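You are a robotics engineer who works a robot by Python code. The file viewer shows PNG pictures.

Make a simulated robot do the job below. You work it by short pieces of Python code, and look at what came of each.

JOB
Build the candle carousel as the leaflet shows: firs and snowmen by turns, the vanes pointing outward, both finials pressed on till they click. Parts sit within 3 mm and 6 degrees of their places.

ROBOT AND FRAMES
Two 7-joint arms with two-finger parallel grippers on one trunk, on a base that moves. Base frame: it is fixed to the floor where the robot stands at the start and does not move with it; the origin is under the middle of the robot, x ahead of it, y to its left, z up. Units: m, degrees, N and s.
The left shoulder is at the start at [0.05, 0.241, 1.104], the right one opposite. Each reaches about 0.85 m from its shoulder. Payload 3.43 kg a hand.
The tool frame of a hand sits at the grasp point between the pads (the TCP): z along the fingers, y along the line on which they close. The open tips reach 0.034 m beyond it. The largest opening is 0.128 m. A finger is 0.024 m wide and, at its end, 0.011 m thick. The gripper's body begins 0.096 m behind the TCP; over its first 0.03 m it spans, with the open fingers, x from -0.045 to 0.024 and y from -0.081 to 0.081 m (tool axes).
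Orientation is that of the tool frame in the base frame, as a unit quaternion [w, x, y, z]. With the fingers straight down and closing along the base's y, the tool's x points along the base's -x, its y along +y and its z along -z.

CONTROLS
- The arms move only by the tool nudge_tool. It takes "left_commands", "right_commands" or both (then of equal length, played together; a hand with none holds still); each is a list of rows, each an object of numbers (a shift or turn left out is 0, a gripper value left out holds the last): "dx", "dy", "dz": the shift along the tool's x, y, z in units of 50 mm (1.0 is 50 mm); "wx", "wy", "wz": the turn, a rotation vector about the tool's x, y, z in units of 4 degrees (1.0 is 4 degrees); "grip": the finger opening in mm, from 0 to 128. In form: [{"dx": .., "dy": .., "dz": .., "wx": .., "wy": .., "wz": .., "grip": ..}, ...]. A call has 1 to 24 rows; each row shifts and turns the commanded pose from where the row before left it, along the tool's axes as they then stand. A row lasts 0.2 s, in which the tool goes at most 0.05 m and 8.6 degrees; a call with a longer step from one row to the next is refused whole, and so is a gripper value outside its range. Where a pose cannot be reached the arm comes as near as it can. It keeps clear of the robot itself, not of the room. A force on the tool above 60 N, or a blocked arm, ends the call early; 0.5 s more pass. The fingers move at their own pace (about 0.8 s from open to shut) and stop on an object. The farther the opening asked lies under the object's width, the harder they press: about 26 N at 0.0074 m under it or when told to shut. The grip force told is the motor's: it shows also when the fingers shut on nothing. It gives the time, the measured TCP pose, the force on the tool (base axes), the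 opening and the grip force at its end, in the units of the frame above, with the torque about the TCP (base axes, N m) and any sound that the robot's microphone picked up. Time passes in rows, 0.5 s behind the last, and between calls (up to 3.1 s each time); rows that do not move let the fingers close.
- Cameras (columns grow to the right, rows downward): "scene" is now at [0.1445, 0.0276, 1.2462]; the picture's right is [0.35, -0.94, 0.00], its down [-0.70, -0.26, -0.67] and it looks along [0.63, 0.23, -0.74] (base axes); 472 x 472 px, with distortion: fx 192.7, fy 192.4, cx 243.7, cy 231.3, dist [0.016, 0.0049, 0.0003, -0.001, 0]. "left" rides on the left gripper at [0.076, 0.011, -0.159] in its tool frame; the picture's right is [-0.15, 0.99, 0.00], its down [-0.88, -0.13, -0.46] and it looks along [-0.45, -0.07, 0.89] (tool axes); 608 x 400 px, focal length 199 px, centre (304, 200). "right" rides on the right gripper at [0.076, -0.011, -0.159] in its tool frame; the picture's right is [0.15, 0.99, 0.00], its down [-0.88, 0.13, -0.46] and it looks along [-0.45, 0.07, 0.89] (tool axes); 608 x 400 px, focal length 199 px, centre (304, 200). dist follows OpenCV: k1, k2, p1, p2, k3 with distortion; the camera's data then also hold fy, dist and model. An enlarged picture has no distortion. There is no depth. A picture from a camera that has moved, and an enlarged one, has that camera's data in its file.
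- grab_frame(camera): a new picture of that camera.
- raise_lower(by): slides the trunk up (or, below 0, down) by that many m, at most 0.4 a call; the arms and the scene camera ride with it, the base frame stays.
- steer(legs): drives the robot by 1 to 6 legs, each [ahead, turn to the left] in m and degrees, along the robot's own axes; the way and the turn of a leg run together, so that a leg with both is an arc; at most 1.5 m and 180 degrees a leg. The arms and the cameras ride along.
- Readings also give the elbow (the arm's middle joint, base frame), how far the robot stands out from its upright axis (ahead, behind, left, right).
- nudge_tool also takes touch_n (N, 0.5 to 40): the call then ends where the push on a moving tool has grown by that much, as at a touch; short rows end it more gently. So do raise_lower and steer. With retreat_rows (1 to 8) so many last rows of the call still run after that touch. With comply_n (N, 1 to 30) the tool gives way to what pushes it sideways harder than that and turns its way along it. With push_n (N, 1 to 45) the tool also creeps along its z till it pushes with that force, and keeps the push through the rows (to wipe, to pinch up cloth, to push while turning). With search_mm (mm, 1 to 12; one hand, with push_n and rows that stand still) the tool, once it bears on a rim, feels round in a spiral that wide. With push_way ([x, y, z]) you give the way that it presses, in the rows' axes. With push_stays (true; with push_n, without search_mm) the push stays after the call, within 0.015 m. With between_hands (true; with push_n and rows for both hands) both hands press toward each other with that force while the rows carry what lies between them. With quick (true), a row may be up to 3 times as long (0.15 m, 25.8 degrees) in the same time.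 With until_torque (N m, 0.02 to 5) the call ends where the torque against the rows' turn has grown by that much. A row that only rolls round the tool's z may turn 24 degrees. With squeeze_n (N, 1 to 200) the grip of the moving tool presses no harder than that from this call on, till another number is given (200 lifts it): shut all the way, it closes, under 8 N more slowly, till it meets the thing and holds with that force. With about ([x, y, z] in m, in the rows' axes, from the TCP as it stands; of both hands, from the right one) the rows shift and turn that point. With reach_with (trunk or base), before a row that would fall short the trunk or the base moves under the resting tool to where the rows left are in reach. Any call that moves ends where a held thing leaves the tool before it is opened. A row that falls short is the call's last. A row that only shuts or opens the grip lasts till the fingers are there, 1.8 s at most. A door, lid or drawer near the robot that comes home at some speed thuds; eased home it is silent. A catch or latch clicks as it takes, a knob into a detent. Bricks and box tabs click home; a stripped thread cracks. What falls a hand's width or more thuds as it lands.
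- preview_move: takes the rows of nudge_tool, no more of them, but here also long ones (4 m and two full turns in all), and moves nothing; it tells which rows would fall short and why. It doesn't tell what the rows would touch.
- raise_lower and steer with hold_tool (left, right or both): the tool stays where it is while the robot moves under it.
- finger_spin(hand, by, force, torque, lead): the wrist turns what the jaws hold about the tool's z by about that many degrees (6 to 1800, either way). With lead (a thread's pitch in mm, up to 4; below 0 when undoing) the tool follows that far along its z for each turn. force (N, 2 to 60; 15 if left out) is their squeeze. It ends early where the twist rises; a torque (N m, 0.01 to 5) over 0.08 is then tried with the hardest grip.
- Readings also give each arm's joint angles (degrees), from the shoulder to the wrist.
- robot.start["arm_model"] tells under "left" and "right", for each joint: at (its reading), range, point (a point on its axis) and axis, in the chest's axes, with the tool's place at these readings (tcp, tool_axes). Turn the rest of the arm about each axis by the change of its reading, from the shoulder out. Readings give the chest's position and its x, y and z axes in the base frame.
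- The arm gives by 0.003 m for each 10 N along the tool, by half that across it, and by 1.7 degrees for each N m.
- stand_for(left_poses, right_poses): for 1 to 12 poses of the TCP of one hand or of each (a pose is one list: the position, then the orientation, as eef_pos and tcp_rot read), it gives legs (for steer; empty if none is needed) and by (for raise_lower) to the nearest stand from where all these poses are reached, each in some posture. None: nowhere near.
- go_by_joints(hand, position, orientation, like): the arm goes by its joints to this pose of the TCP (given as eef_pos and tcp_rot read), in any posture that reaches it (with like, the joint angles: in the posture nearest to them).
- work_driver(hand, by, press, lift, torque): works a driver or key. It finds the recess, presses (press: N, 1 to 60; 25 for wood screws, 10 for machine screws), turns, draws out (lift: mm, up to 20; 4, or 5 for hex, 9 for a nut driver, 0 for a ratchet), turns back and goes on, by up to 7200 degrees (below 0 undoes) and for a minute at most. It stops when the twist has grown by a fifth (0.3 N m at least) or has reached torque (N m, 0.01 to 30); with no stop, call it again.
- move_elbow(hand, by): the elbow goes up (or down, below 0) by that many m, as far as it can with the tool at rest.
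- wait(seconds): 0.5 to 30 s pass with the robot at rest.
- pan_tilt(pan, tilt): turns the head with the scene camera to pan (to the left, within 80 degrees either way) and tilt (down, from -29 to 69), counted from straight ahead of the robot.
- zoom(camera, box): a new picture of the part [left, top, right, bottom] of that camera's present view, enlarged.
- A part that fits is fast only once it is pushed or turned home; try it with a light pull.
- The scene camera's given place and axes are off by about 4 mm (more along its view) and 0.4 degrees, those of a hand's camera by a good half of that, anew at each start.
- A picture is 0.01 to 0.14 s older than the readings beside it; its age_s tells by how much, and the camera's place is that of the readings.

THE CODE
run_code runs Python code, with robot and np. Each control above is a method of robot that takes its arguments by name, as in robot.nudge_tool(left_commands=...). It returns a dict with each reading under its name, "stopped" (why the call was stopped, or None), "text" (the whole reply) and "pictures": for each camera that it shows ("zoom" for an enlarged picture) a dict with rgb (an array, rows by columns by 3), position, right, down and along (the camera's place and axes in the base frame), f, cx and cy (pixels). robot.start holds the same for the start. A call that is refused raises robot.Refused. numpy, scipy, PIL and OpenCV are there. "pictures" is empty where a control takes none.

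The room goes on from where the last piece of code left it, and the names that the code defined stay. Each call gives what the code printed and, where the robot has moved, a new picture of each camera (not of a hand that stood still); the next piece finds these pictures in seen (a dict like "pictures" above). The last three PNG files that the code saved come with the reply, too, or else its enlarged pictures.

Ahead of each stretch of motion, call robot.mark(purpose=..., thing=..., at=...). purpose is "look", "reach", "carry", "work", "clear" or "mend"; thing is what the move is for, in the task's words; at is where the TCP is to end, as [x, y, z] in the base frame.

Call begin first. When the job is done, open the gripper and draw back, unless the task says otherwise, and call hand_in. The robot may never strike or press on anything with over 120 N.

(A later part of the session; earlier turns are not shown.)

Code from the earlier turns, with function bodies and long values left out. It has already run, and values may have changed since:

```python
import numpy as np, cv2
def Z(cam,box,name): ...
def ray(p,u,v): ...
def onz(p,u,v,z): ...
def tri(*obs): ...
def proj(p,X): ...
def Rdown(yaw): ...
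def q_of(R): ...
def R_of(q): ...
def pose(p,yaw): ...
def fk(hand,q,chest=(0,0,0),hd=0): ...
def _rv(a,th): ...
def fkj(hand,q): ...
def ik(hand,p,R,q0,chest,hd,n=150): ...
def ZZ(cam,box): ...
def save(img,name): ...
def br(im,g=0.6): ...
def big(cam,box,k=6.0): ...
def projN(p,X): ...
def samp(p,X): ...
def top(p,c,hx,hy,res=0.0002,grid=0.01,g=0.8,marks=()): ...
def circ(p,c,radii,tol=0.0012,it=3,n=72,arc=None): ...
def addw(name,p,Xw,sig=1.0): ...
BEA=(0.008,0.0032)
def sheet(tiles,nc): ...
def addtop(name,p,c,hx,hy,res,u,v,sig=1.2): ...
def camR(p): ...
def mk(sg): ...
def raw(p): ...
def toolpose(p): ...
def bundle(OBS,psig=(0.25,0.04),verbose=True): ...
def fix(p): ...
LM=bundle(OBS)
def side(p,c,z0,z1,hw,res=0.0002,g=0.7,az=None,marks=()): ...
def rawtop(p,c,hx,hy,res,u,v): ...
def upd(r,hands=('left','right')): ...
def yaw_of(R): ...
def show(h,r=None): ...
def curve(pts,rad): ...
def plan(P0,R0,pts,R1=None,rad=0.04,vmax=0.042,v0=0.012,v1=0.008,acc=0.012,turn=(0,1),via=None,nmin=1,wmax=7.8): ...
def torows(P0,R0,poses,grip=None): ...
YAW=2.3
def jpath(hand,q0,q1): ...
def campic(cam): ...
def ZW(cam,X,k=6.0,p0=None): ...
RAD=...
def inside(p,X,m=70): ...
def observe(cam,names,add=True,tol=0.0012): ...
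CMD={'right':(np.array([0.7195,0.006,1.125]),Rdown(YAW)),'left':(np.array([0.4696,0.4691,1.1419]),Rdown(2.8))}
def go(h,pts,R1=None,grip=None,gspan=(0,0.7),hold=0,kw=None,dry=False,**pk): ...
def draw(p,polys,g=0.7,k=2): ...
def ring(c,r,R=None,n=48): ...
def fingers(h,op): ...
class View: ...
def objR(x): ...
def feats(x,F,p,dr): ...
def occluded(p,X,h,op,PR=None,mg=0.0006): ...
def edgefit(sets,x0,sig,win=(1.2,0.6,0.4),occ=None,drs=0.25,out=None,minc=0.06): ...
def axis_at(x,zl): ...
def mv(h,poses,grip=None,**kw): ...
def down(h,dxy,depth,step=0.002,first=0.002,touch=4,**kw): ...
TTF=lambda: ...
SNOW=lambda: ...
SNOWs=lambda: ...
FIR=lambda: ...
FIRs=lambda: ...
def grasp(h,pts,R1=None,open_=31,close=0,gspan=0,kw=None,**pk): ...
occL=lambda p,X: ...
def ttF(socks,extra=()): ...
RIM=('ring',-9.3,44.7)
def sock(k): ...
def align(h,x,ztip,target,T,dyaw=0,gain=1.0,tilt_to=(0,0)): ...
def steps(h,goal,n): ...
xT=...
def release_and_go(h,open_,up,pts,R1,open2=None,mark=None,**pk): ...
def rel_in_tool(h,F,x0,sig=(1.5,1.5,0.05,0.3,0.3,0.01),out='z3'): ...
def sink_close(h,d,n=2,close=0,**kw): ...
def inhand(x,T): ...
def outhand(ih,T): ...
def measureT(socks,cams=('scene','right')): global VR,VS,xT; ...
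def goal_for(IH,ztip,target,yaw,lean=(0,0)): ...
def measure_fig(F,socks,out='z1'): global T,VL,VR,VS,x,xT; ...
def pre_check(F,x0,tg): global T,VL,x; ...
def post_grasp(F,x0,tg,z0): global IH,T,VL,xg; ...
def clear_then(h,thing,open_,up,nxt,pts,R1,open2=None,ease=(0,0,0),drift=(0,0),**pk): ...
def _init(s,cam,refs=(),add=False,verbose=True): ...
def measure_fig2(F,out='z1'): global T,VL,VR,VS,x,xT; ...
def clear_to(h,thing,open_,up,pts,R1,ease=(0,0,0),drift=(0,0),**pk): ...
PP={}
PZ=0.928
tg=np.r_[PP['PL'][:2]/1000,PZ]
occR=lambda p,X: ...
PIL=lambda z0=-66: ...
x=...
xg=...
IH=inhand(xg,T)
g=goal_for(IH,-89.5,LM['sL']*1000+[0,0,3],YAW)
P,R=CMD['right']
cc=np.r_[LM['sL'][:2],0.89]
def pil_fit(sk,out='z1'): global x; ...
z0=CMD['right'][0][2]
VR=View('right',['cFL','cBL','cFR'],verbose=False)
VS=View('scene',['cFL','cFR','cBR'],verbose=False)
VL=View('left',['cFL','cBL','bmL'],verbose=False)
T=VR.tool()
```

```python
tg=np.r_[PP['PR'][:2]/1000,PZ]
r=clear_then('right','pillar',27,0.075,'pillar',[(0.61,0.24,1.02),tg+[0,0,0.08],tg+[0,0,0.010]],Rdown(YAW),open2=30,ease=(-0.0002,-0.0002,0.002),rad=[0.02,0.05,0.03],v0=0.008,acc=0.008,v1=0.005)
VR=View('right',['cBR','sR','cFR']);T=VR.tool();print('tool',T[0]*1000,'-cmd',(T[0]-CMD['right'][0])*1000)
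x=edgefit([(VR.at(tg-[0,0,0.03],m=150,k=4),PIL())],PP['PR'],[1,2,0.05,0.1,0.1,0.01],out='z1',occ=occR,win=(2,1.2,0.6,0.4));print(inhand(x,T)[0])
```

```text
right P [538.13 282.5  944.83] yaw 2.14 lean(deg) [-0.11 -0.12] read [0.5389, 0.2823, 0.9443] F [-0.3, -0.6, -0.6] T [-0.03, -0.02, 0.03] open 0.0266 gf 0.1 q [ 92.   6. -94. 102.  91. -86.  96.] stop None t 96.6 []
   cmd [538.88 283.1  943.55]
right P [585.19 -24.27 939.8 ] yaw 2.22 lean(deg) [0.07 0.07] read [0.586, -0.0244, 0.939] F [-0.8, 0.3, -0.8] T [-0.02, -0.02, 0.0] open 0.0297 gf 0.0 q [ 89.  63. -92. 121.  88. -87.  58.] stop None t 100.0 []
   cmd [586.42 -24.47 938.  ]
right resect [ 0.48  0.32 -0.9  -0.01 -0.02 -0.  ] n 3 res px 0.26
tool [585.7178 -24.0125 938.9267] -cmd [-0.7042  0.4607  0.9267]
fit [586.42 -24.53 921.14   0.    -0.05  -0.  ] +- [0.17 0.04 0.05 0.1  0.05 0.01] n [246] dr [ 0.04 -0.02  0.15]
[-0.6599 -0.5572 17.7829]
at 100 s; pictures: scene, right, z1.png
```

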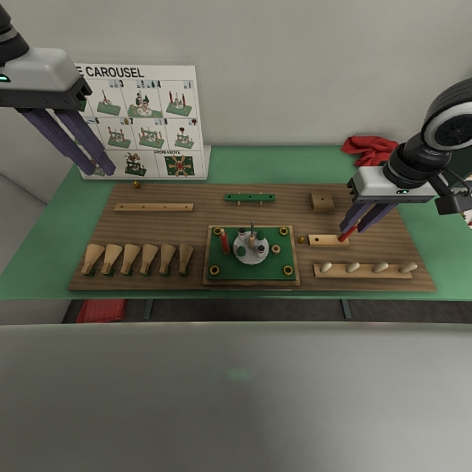

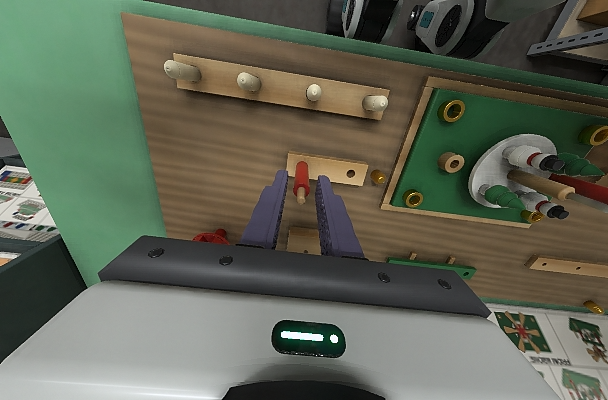

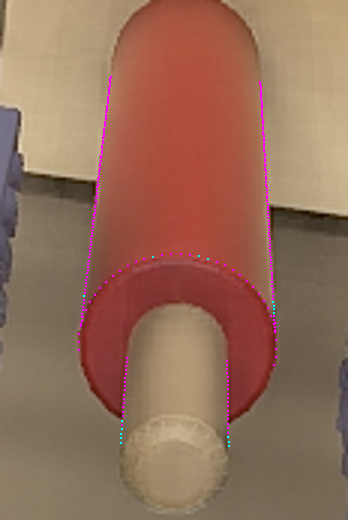

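```python
r=sink_close('right',(0.0005,-0.0004,-0.0105))
VR=View('right',['cBR','sR','cFR']);VS=View('scene',['cFL','cFR','cBR','cBL'],verbose=False);T=VR.tool();print('tool',T[0]*1000,'-cmd',(T[0]-CMD['right'][0])*1000)
xg=edgefit([(VR.at(tg-[0,0,0.04],m=150,k=4),PIL()),(VS.at(tg-[0,0,0.03],m=150),PIL())],PP['PR'],[1,1,0.1,1,1,0.01],out='z2',occ=occR)
IH=inhand(xg,T);print(IH[0])
g=goal_for(IH,-89.5,LM['sR']*1000+[0.4,0,2.5],YAW);print(g[0])
robot.mark(purpose='carry',thing='pillar',at=[float(v) for v in g[0]-[0,0,0.018]])
P,R=CMD['right']
r=go('right',[P+[0,0,0.06],np.r_[g[0][:2],0.988],g[0]],g[1],rad=[0.038,0.018],turn=(0.2,0.8),v0=0.005,acc=0.008,vmax=0.04,v1=0.004,hold=1)
VR=View('right',['cFL','cBR','cFR']);VS=View('scene',['cFL','cFR','cBL']);VL=View('left',['cFL','cBL','bmL']);T=VR.tool();print('tool',T[0]*1000,'-cmd',(T[0]-CMD['right'][0])*1000)
pil_fit('sR')
```

```text
right P [586.02 -24.38 929.29] yaw 2.12 lean(deg) [0.07 0.01] read [0.5874, -0.0244, 0.9288] F [0.4, 0.0, 0.5] T [-0.02, -0.03, 0.01] open 0.0147 gf 26.0 q [ 87.  63. -93. 121.  86. -86.  58.] stop None t 101.3 []
   cmd [586.92 -24.87 927.5 ]
right resect [ 0.28  0.17 -0.33 -0.03  0.   -0.02] n 3 res px 0.11
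tool [586.3828 -24.1935 929.0037] -cmd [-0.5391  0.6798  1.5037]
fit [586.27 -24.39 921.16  -0.4    0.31  -0.  ] +- [0.12 0.04 0.1  0.15 0.09 0.01] n [153, 138] dr [ 0.07 -0.03 -0.18 -0.1  -0.16  0.02]
[ 0.137  -0.1927  7.8468]
[0.5446 0.1549 0.9634]
right P [541.65 155.72 965.01] yaw 2.18 lean(deg) [-0.38  0.05] read [0.5428, 0.153, 0.9645] F [0.1, 0.8, 0.5] T [-0.03, -0.01, -0.05] open 0.0147 gf 26.4 q [ 93.  31. -92. 120.  93. -89.  89.] stop None t 103.8 []
   cmd [544.63 154.86 963.42] cam-cmd [-2.98  0.85  1.59] read-cmd [-1.83 -1.86  1.08] rows 12
   right cBR dropped 0.32 [11.5453  7.108 ]
right resect [ 0.89 -1.44  0.88 -0.05 -0.05 -0.03] n 2 res px 0.23
scene resect [-0.03 -0.02 -0.04 -0.02  0.01 -0.01] n 3 res px 0.22
left resect [-0.18 -0.38  0.77  0.   -0.08 -0.05] n 3 res px 0.46
tool [542.7024 154.1544 965.9528] -cmd [-1.925  -0.7081  2.5367]
expected [542.53 153.96 958.11   0.03   0.31   0.05]
fit [542.83 154.03 958.31   0.44   0.01   0.05] +- [0.12 0.03 0.3  0.12 0.04 0.01] n [136, 149, 82] dr [ 0.18 -0.02  0.07  0.24  0.12  0.11 -0.13]
peg [542.1566 154.0167 870.3127] socket [544.0574 154.7066 863.5691]
at 104 s; pictures: scene, right, z2.png, z1.png
```

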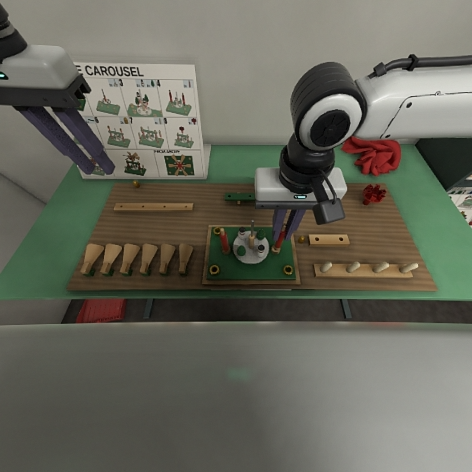

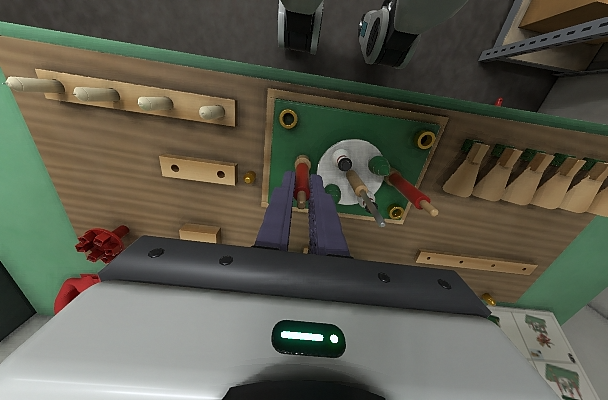

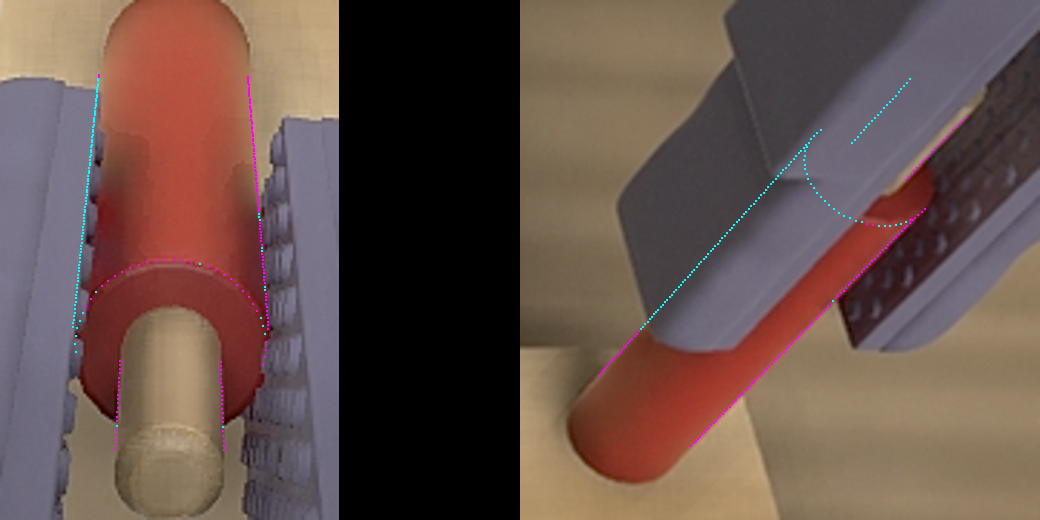

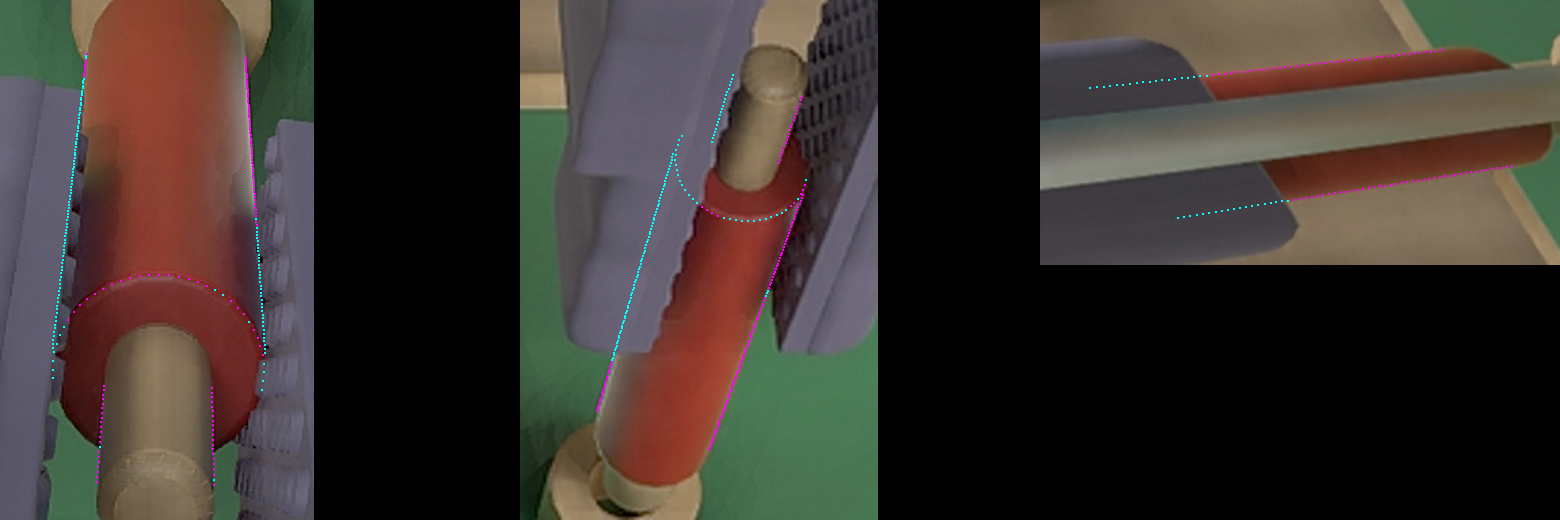

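```python
g=align('right',x,-88,np.r_[LM['sR'][:2]*1000+[-0.3,-0.1],867.5],T,gain=0.9)
r=mv('right',[g,g])
VR=View('right',['cFL','cBL','cFR'],verbose=False);VS=View('scene',['cFL','cFR','cBL'],verbose=False);VL=View('left',['cFL','cBL','bmL'],verbose=False);IH=inhand(x,T);T=VR.tool();print('tool',T[0]*1000,'-cmd',(T[0]-CMD['right'][0])*1000)
pil_fit('sR')
```

```text
right P [544.62 155.29 961.66] yaw 2.25 lean(deg) [0.12 0.04] read [0.5442, 0.1536, 0.9621] F [-0.4, 0.7, -0.4] T [0.02, -0.02, 0.0] open 0.0147 gf 26.1 q [ 93.  31. -92. 120.  92. -88.  90.] stop None t 104.4 []
   cmd [545.57 155.44 960.6 ]
tool [544.7992 155.2    962.7097] -cmd [-0.7706 -0.2431  2.1048]
expected [544.98 155.08 955.07   0.01  -0.06   0.06]
fit [544.74 155.06 954.98  -0.01  -0.11   0.06] +- [0.13 0.03 0.29 0.13 0.04 0.01] n [154, 152, 81] dr [ 0.12 -0.03  0.2   0.16 -0.02  0.05 -0.11]
peg [544.7519 155.2194 866.9802] socket [544.0574 154.7066 863.5691]
at 104 s; pictures: scene, right, z1.png
```

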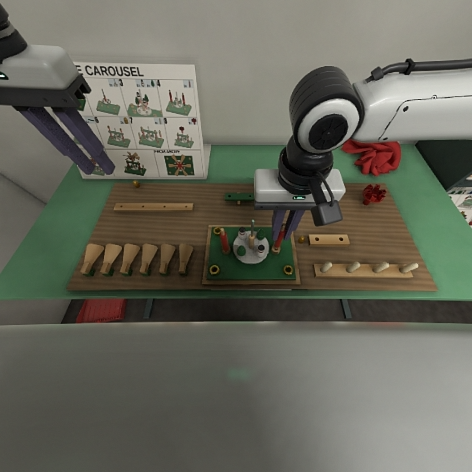

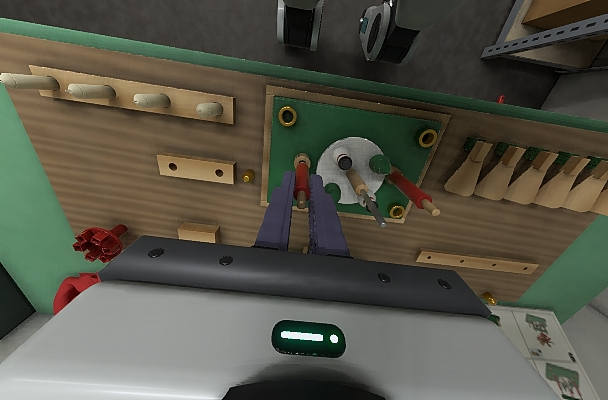

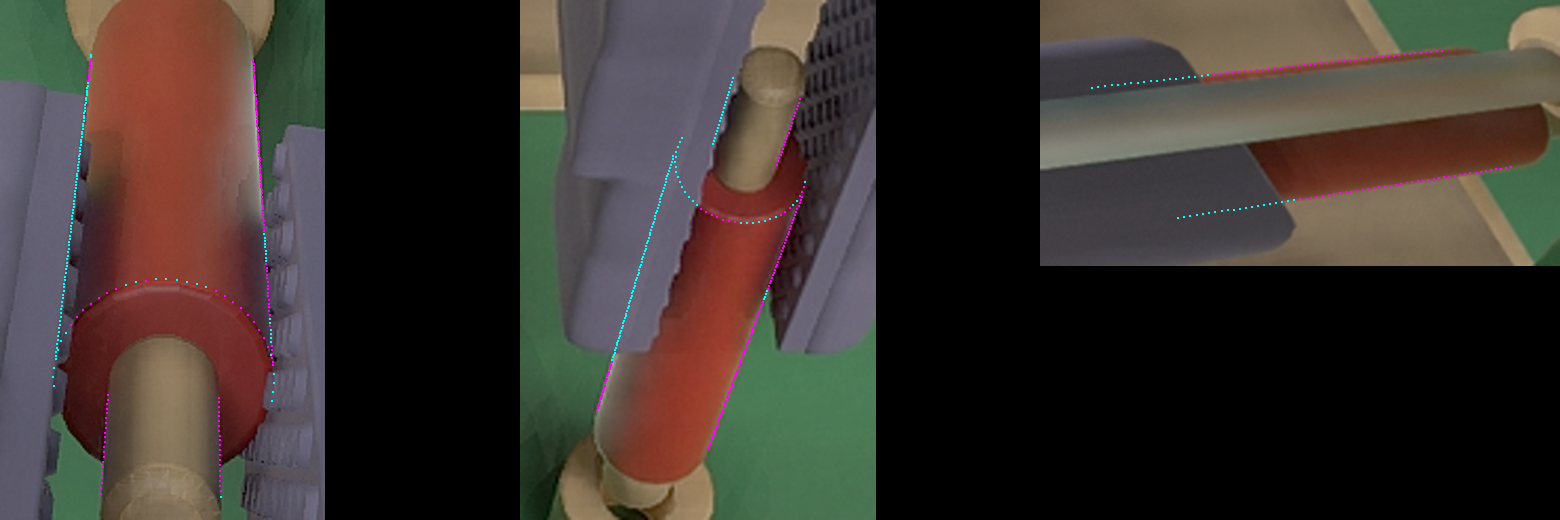

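```python
z0=CMD['right'][0][2]
r=down('right',(-0.0005,-0.0004),0.0195,step=0.0016,first=0.0005,touch=6)
print('sank',(z0-CMD['right'][0][2])*1000)
VR=View('right',['cFL','cBL','cFR'],verbose=False);VS=View('scene',['cFL','cFR','cBL'],verbose=False);VL=View('left',['cFL','cBL','bmL'],verbose=False);T=VR.tool();print('tool',T[0]*1000,'-cmd',(T[0]-CMD['right'][0])*1000)
pil_fit('sR')
```

```text
right P [543.88 154.21 944.23] yaw 2.24 lean(deg) [0.1  0.02] read [0.5448, 0.155, 0.9452] F [0.8, 0.0, 0.8] T [-0.03, 0.02, -0.02] open 0.0147 gf 26.0 q [ 91.  31. -93. 120.  89. -87.  90.] stop stopped in row 13 (right hand): the force on the tool changed by as much as was asked; the commanded pose now lies on the row's line, as far along as the tool got t 107.8 []
   cmd [544.34 154.6  944.72]
sank 15.888200453133772
tool [544.1167 155.0612 944.9478] -cmd [-0.953   0.0181  0.2311]
expected [544.3  154.94 937.31   0.03  -0.08   0.06]
fit [544.08 154.95 937.47   0.03  -0.22   0.06] +- [0.13 0.03 0.3  0.14 0.04 0.01] n [175, 158, 73] dr [ 0.01 -0.03  0.06  0.11 -0.04  0.16 -0.15]
peg [544.0326 155.2785 849.4727] socket [544.0574 154.7066 863.5691]
at 108 s; pictures: scene, right, z1.png
```

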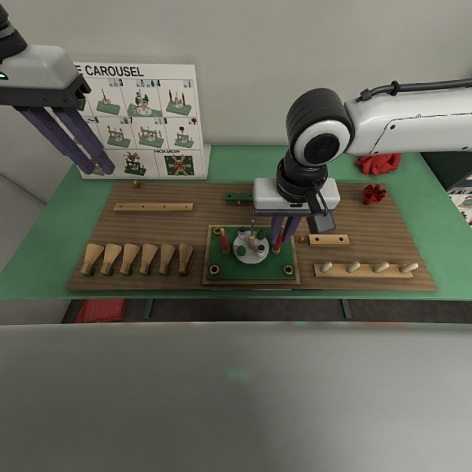

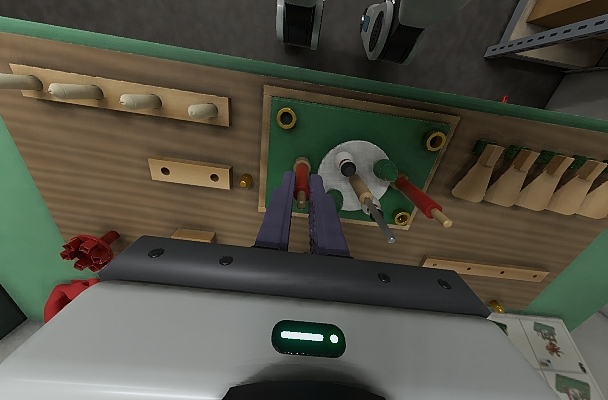

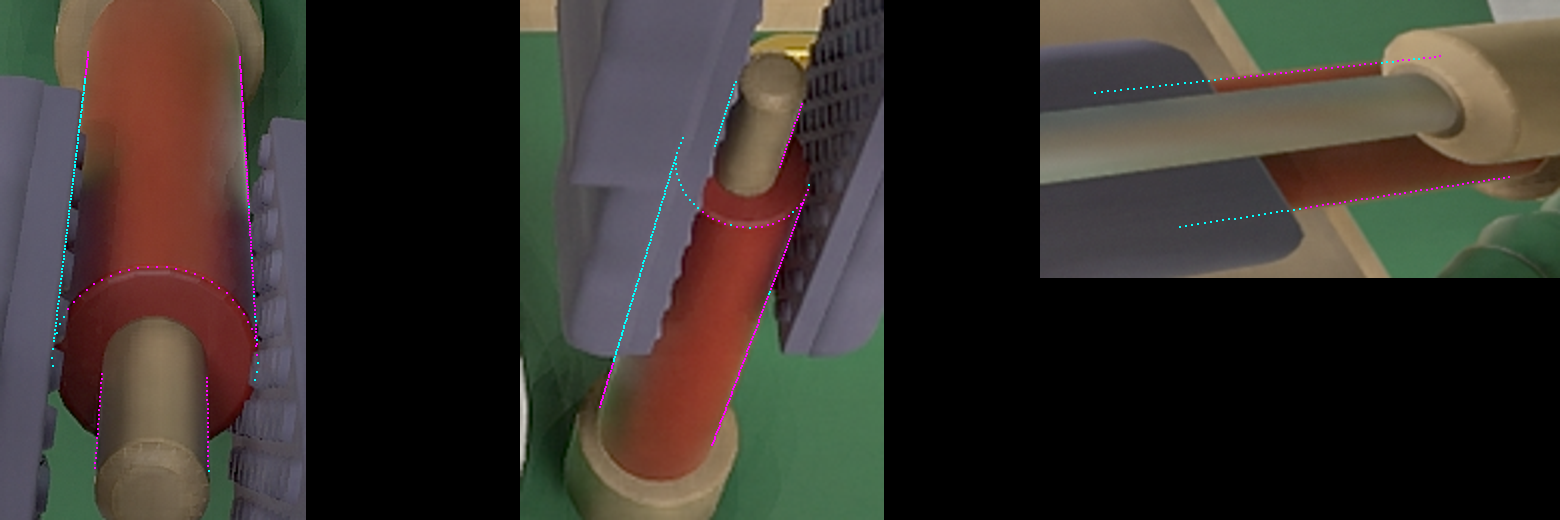

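```python
bm=(LM['bmL']+LM['bmR'])/2;d=LM['bmL']-LM['bmR'];BY=np.degrees(np.arctan2(-d[0],d[1]));print(bm,BY,np.linalg.norm(d))
tg=np.r_[bm[:2],0.8695]
r=clear_then('right','pillar',27,0.075,'cross beam',[tg+[0,0,0.12],tg+[0,0,0.016]],Rdown(90+BY),open2=40,rad=[0.02,0.06],turn=(0.14,0.85),v0=0.008,acc=0.008,v1=0.005)
VR=View('right',['cBR','cBL','bmR','bmC','bmL','cFR']);T=VR.tool();print('tool',T[0]*1000,'-cmd',(T[0]-CMD['right'][0])*1000,yaw_of(T[1]))
print(T[1].inv().apply(bm-T[0])*1000)
save(draw(VR.at(bm,k=3),[ring(LM[n],RAD[n][0]) for n in('bmL','bmC','bmR')]),'z1')
```

```text
[0.7259 0.2261 0.8475] 2.376734030222836 0.12770659675336624
right P [543.85 154.21 944.22] yaw 2.24 lean(deg) [0.09 0.02] read [0.5447, 0.155, 0.9451] F [-0.7, -0.2, -0.2] T [0.01, 0.0, 0.01] open 0.0264 gf 0.1 q [ 91.  31. -93. 120.  89. -87.  90.] stop None t 108.6 []
   cmd [545.07 155.04 944.72]
right P [726.78 227.14 885.51] yaw 92.37 lean(deg) [0.08 0.02] read [0.7259, 0.2268, 0.8864] F [-0.6, -0.1, -0.6] T [-0.01, 0.02, 0.0] open 0.0398 gf 0.1 q [ 84.   7. -93.  64.  86. -84. -32.] stop None t 112.9 []
   cmd [725.92 226.14 885.5 ]
   right cBR dropped 0.06 [10.264  7.758]
   right cBL dropped 0.13 [10.7491  7.0436]
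right resect [-0.52 -0.55  0.3   0.01  0.06  0.04] n 4 res px 1.03
tool [726.0909 226.5383 885.7979] -cmd [0.1705 0.4026 0.2979] 92.3611126216347
[ 0.3974  0.1935 38.3412]
at 113 s; pictures: scene, right, z1.png
```

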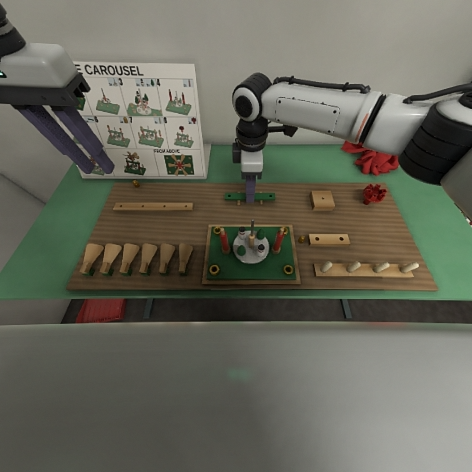

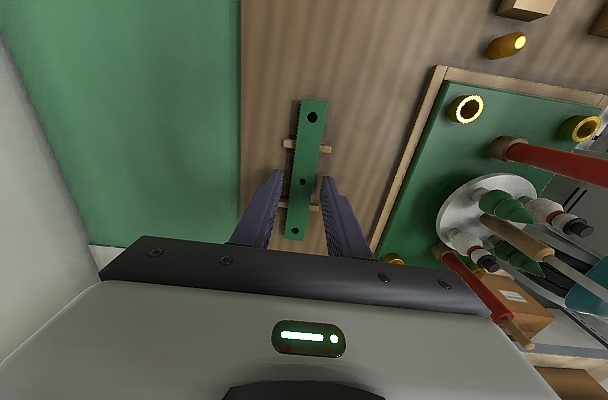

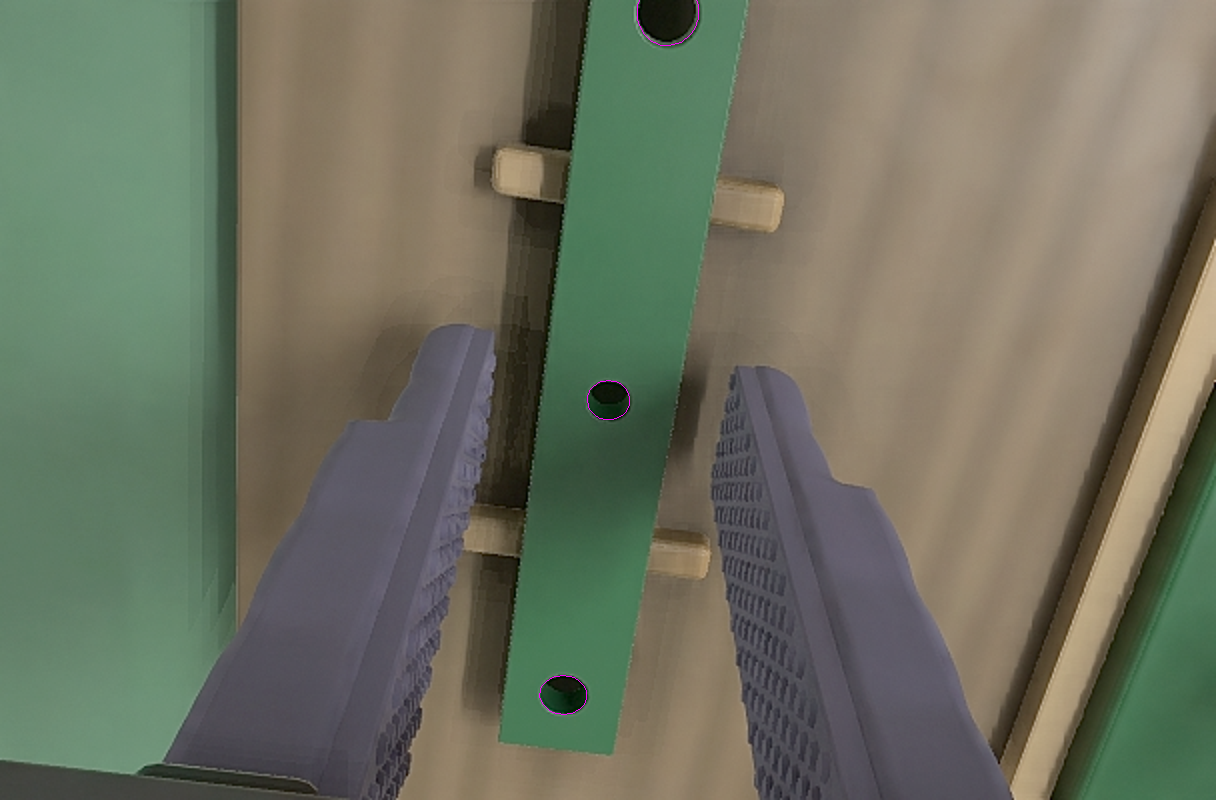

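```python
r=sink_close('right',(0,-0.0002,-0.0158))
BEAM=lambda ks=('R','C','L'):[('ring',0,{'C':3.74}.get(k,4.72),(0,{'R':-63.85,'C':0,'L':63.85}[k])) for k in ks]+[('seg',(s*11.7,a,0),(s*11.7,b,0),(s,0,0)) for s in(-1,1) for a,b in((-76,-16),(25,76))]
VR=View('right');T=VR.tool();print('tool',T[0]*1000,'-cmd',(T[0]-CMD['right'][0])*1000)
pb=VR.at(bm+[0,-0.012,0],k=2.4)
xg=edgefit([(pb,BEAM()),(VR.at(LM['bmR']),BEAM('R')[:1]),(VR.at(LM['bmC']),BEAM('C')[:1]),(VR.at(LM['bmL']),BEAM('L')[:1])],[*(bm*1000),0,0,BY],[2,2,1,0.5,1,1],out='z1',occ=occR,win=(2,1.2,0.6,0.4),drs=0.1)
IH=inhand(xg,T);print(IH[0])
def measure_posts(cams=('scene','left')):
    global VS,VL,xS,xP
    VS=View('scene',['cFL','cFR','cBR','cBL'],verbose=False);VL=View('left',['cFL','cBL','cFR'],verbose=False)
    SH=lambda:[('cyl',50,104,3.0),('cyl',0,42,6.9)]
    c1=np.array([0.5425,0.217,0.95])
    xS=edgefit([(VS.at(c1,m=200),SH()+[RIM]),(VL.at(c1,m=150,k=4),SH())],xT,[1,1,0.05,2,2,0.01],out='z2',win=(3,2,1,0.5))
    print('shaft top',axis_at(xS,108.5))
    xP={}
    for k in('sL','sR'):
        c1=np.r_[LM[k][:2],0.925]
        xP[k]=edgefit([(VS.at(c1,m=200),PIL()),(VL.at(c1,m=150,k=5),PIL())],[*(LM[k][:2]*1000),937.5,0,0,0],[1,1,0.3,1,1,0.01],out='z3',win=(2,1,0.5))
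        print(k,'tenon top',axis_at(xP[k],21.5))
measure_posts()
```

```text
right P [726.84 225.82 870.38] yaw 92.28 lean(deg) [0.13 0.01] read [0.725, 0.2242, 0.8689] F [0.0, -0.3, 0.8] T [-0.03, -0.01, -0.03] open 0.0236 gf 25.7 q [ 82.   7. -93.  64.  85. -82. -32.] stop None t 114.5 []
   cmd [725.92 225.94 869.7 ]
tool [726.8414 225.8236 870.3825] -cmd [ 0.921  -0.112   0.6825]
fit [727.1  226.84 848.26  -0.1    0.24   2.27] +- [0.03 0.07 0.23 0.48 0.21 0.04] n [360, 33, 32, 23] dr [ 0.02  0.05  0.    0.07 -0.03  0.19  0.14 -0.07  0.03 -0.02]
[-1.0021 -0.252  22.1229]
fit [541.17 218.71 884.36   0.17  -0.11   0.21] +- [0.04 0.03 0.05 0.03 0.03 0.01] n [587, 259] dr [-0.02  0.01  0.11  0.1  -0.06]
shaft top [541.499  218.4962 992.8614]
fit [538.85 282.68 937.62  -0.11  -0.14  -0.  ] +- [0.03 0.04 0.17 0.07 0.08 0.01] n [251, 210] dr [ 0.23  0.01  0.21 -0.09  0.09 -0.03]
sL tenon top [538.8062 282.6242 959.1247]
fit [544.13 155.02 937.44   0.02  -0.1   -0.  ] +- [0.03 0.05 0.19 0.06 0.08 0.01] n [246, 236] dr [ 0.23  0.04  0.13 -0.15 -0.05  0.09]
sR tenon top [544.1374 154.9807 958.9415]
at 115 s; pictures: scene, right, z1.png, z2.png, z3.png
```

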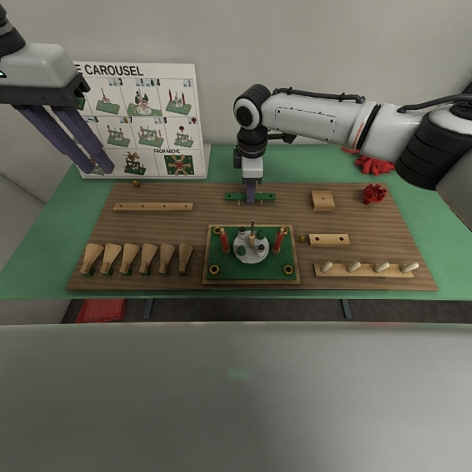

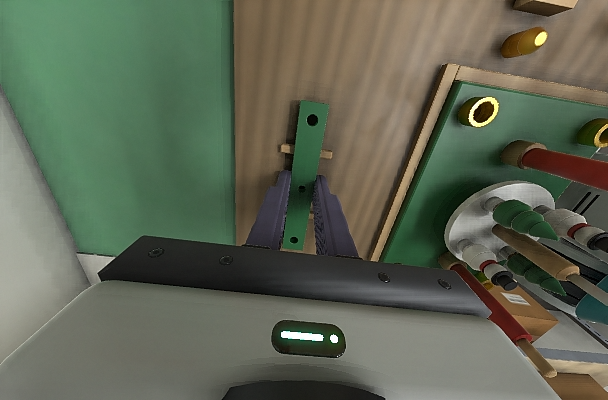

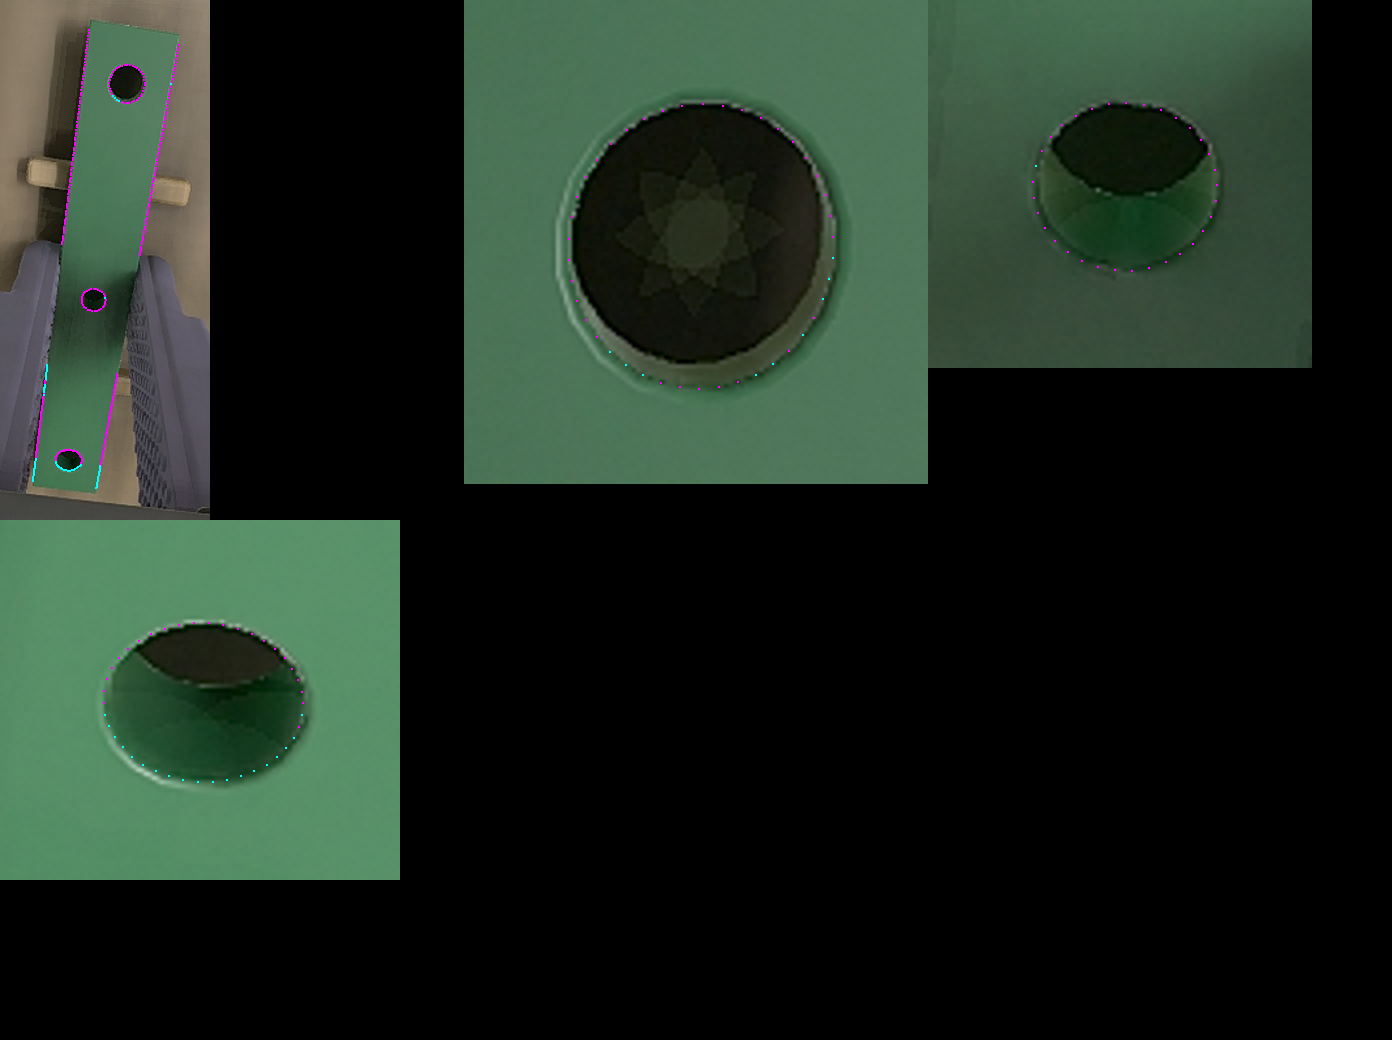

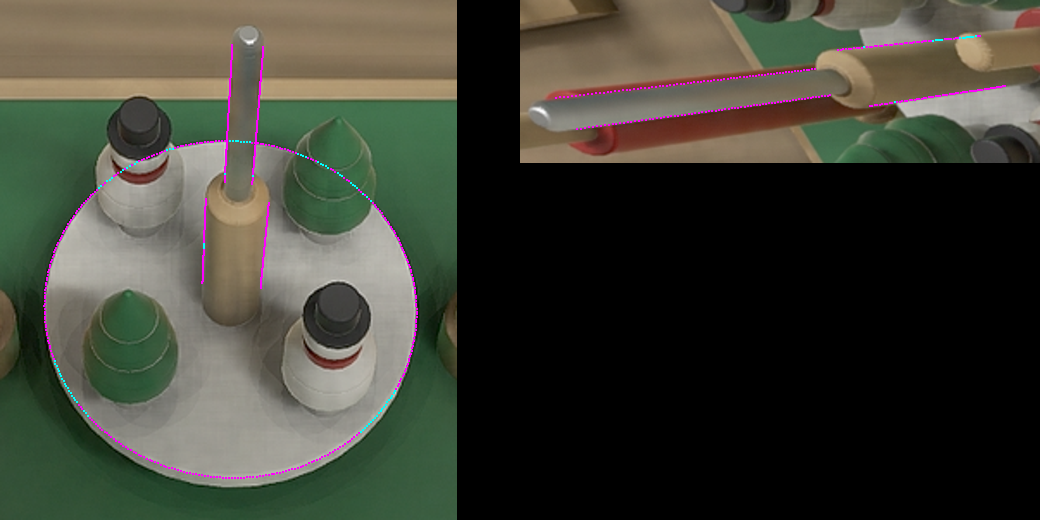

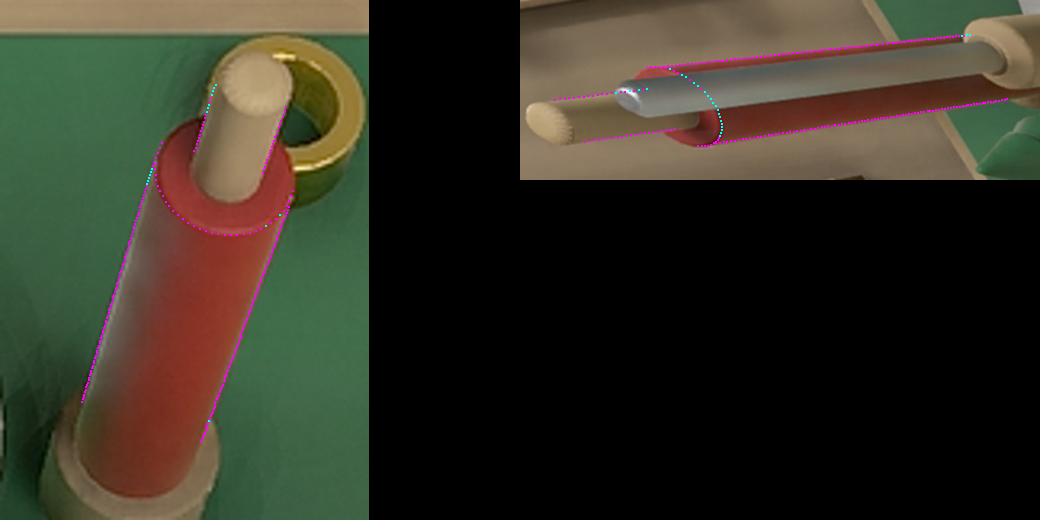

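```python
g=goal_for(IH,-9,np.array([541.5,218.6,996.5]),92.45);print(g[0])
robot.mark(purpose='carry',thing='cross beam',at=[0.5415,0.2178,0.969])
P,R=CMD['right']
r=go('right',[P+[0,0,0.18],np.r_[g[0][:2],1.052],g[0]],g[1],rad=[0.11,0.016],turn=(0.2,0.8),v0=0.006,acc=0.008,vmax=0.04,v1=0.004,hold=1)
RAD['bear']=BEA
VR=View('right',['cFR','cBR','cFL','cBL']);VS=View('scene',['cFL','cFR','cBR','cBL']);VL=View('left',['cFL','cBL','cFR']);T=VR.tool();print('tool',T[0]*1000,'-cmd',(T[0]-CMD['right'][0])*1000)
print(outhand(IH,T))
cc=np.array([0.5415,0.2186,1.0])
save(sheet([VR.at(cc,k=2.4)['rgb'],VS.at(cc,k=3)['rgb'],VL.at(cc,k=3)['rgb']],2),'z1')
```

```text
[0.5413 0.2175 1.0276]
right P [ 542.03  217.47 1026.73] yaw 92.29 lean(deg) [ 0.06 -0.04] read [0.5418, 0.2168, 1.0251] F [-0.1, 0.2, 0.4] T [-0.02, -0.01, 0.02] open 0.0236 gf 25.9 q [ 97.  18. -84. 111. 100. -96.   4.] stop None t 117.5 []
   cmd [ 541.28  217.49 1027.62] cam-cmd [ 0.75 -0.02 -0.89] read-cmd [ 0.52 -0.69 -2.52] rows 14
   right cFL dropped 0.26 [11.2393  6.1524]
right resect [-0.57 -0.28  0.23  0.01  0.04  0.04] n 3 res px 0.17
scene resect [ 0.05  0.02 -0.22 -0.02  0.   -0.01] n 4 res px 0.22
left resect [-0.16 -0.53  0.61  0.04 -0.07 -0.07] n 3 res px 0.29
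tool [ 541.3447  217.1414 1026.9449] -cmd [ 0.0641 -0.3509 -0.6733]
[ 541.5596  218.1289 1004.821     0.0206    0.3096    2.2575]
at 117 s; pictures: scene, right, z1.png
```

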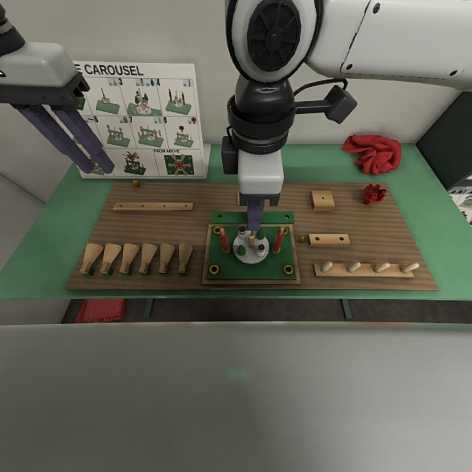

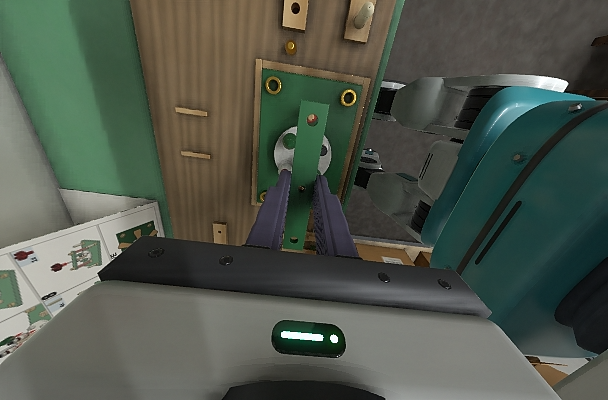

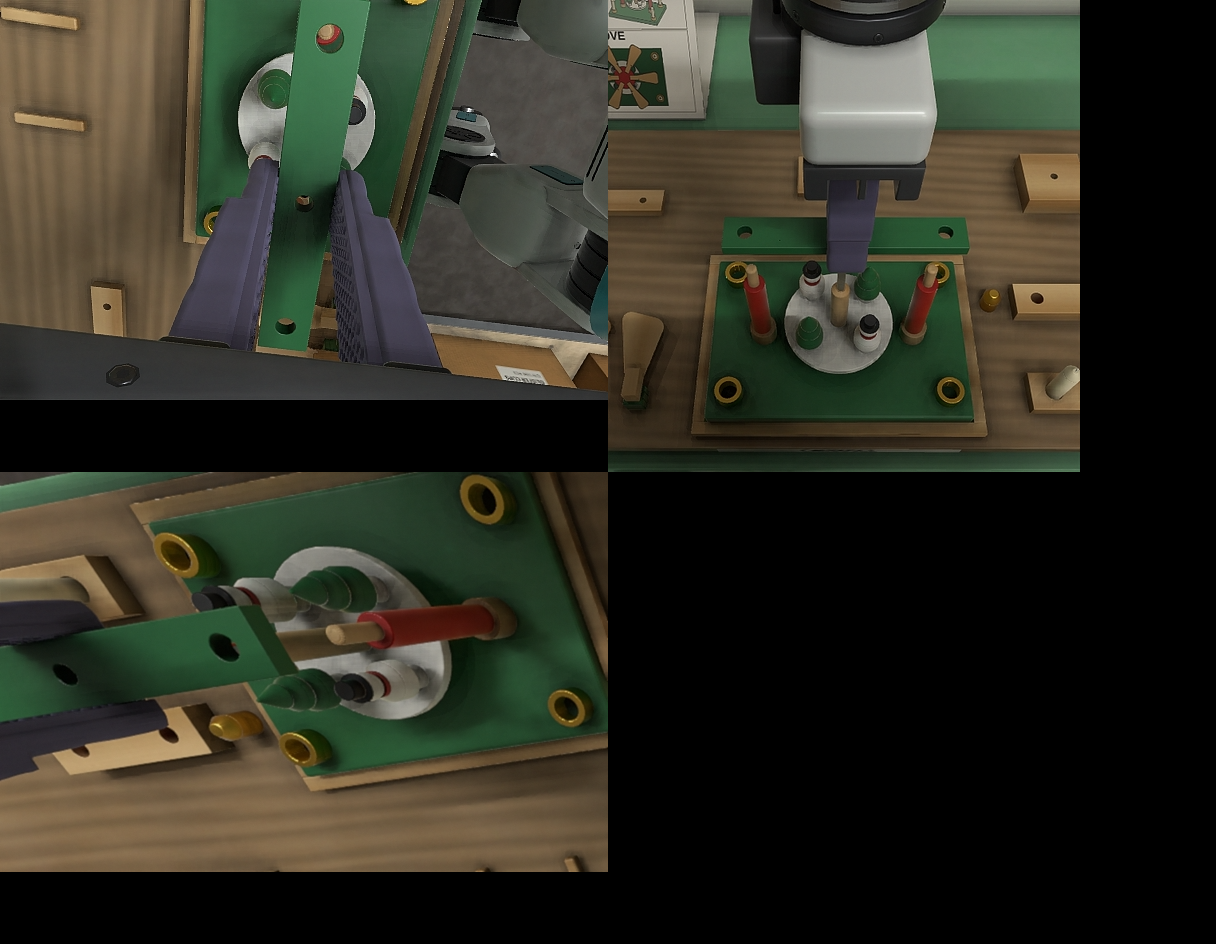

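```python
def beam_fit(out='z1',rings_only=False):
    global x
    x0=outhand(IH,T);print('expected',x0.round(2));H={k:(x0[:3]+objR(x0).apply([0,o,0]))/1000 for k,o in(('R',-63.85),('C',0),('L',63.85))}
    sets=[(V.at(H[k],m=60),BEAM(k)[:1]) for V,ks in((VR,'RCL'),(VS,'RL'),(VL,'CL')) for k in ks]
    x=edgefit(sets,x0,[1,1,1,0.3,0.7,0.7],out=out,win=(1.5,0.9,0.5,0.4),drs=0.1)
    for k,o in(('R',-63.85),('C',0),('L',63.85)): print(k,(x[:3]+objR(x).apply([0,o,-9])).round(2))
beam_fit()
print('targets',axis_at(xP['sR'],21.5),axis_at(xS,108.5),axis_at(xP['sL'],21.5))
```

```text
expected [ 541.56  218.13 1004.82    0.02    0.31    2.26]
fit [ 541.49  218.18 1004.39    0.08   -0.05    2.26] +- [0.03 0.03 0.05 0.28 0.05 0.03] n [42, 32, 42, 42, 42, 31, 40] dr [-0.04  0.01  0.06  0.02  0.02  0.06  0.09]
R [544.   154.39 995.34]
C [541.47 218.19 995.39]
L [538.95 281.99 995.45]
targets [544.1374 154.9807 958.9415] [541.499  218.4962 992.8614] [538.8062 282.6242 959.1247]
at 117 s; pictures: z1.png
```

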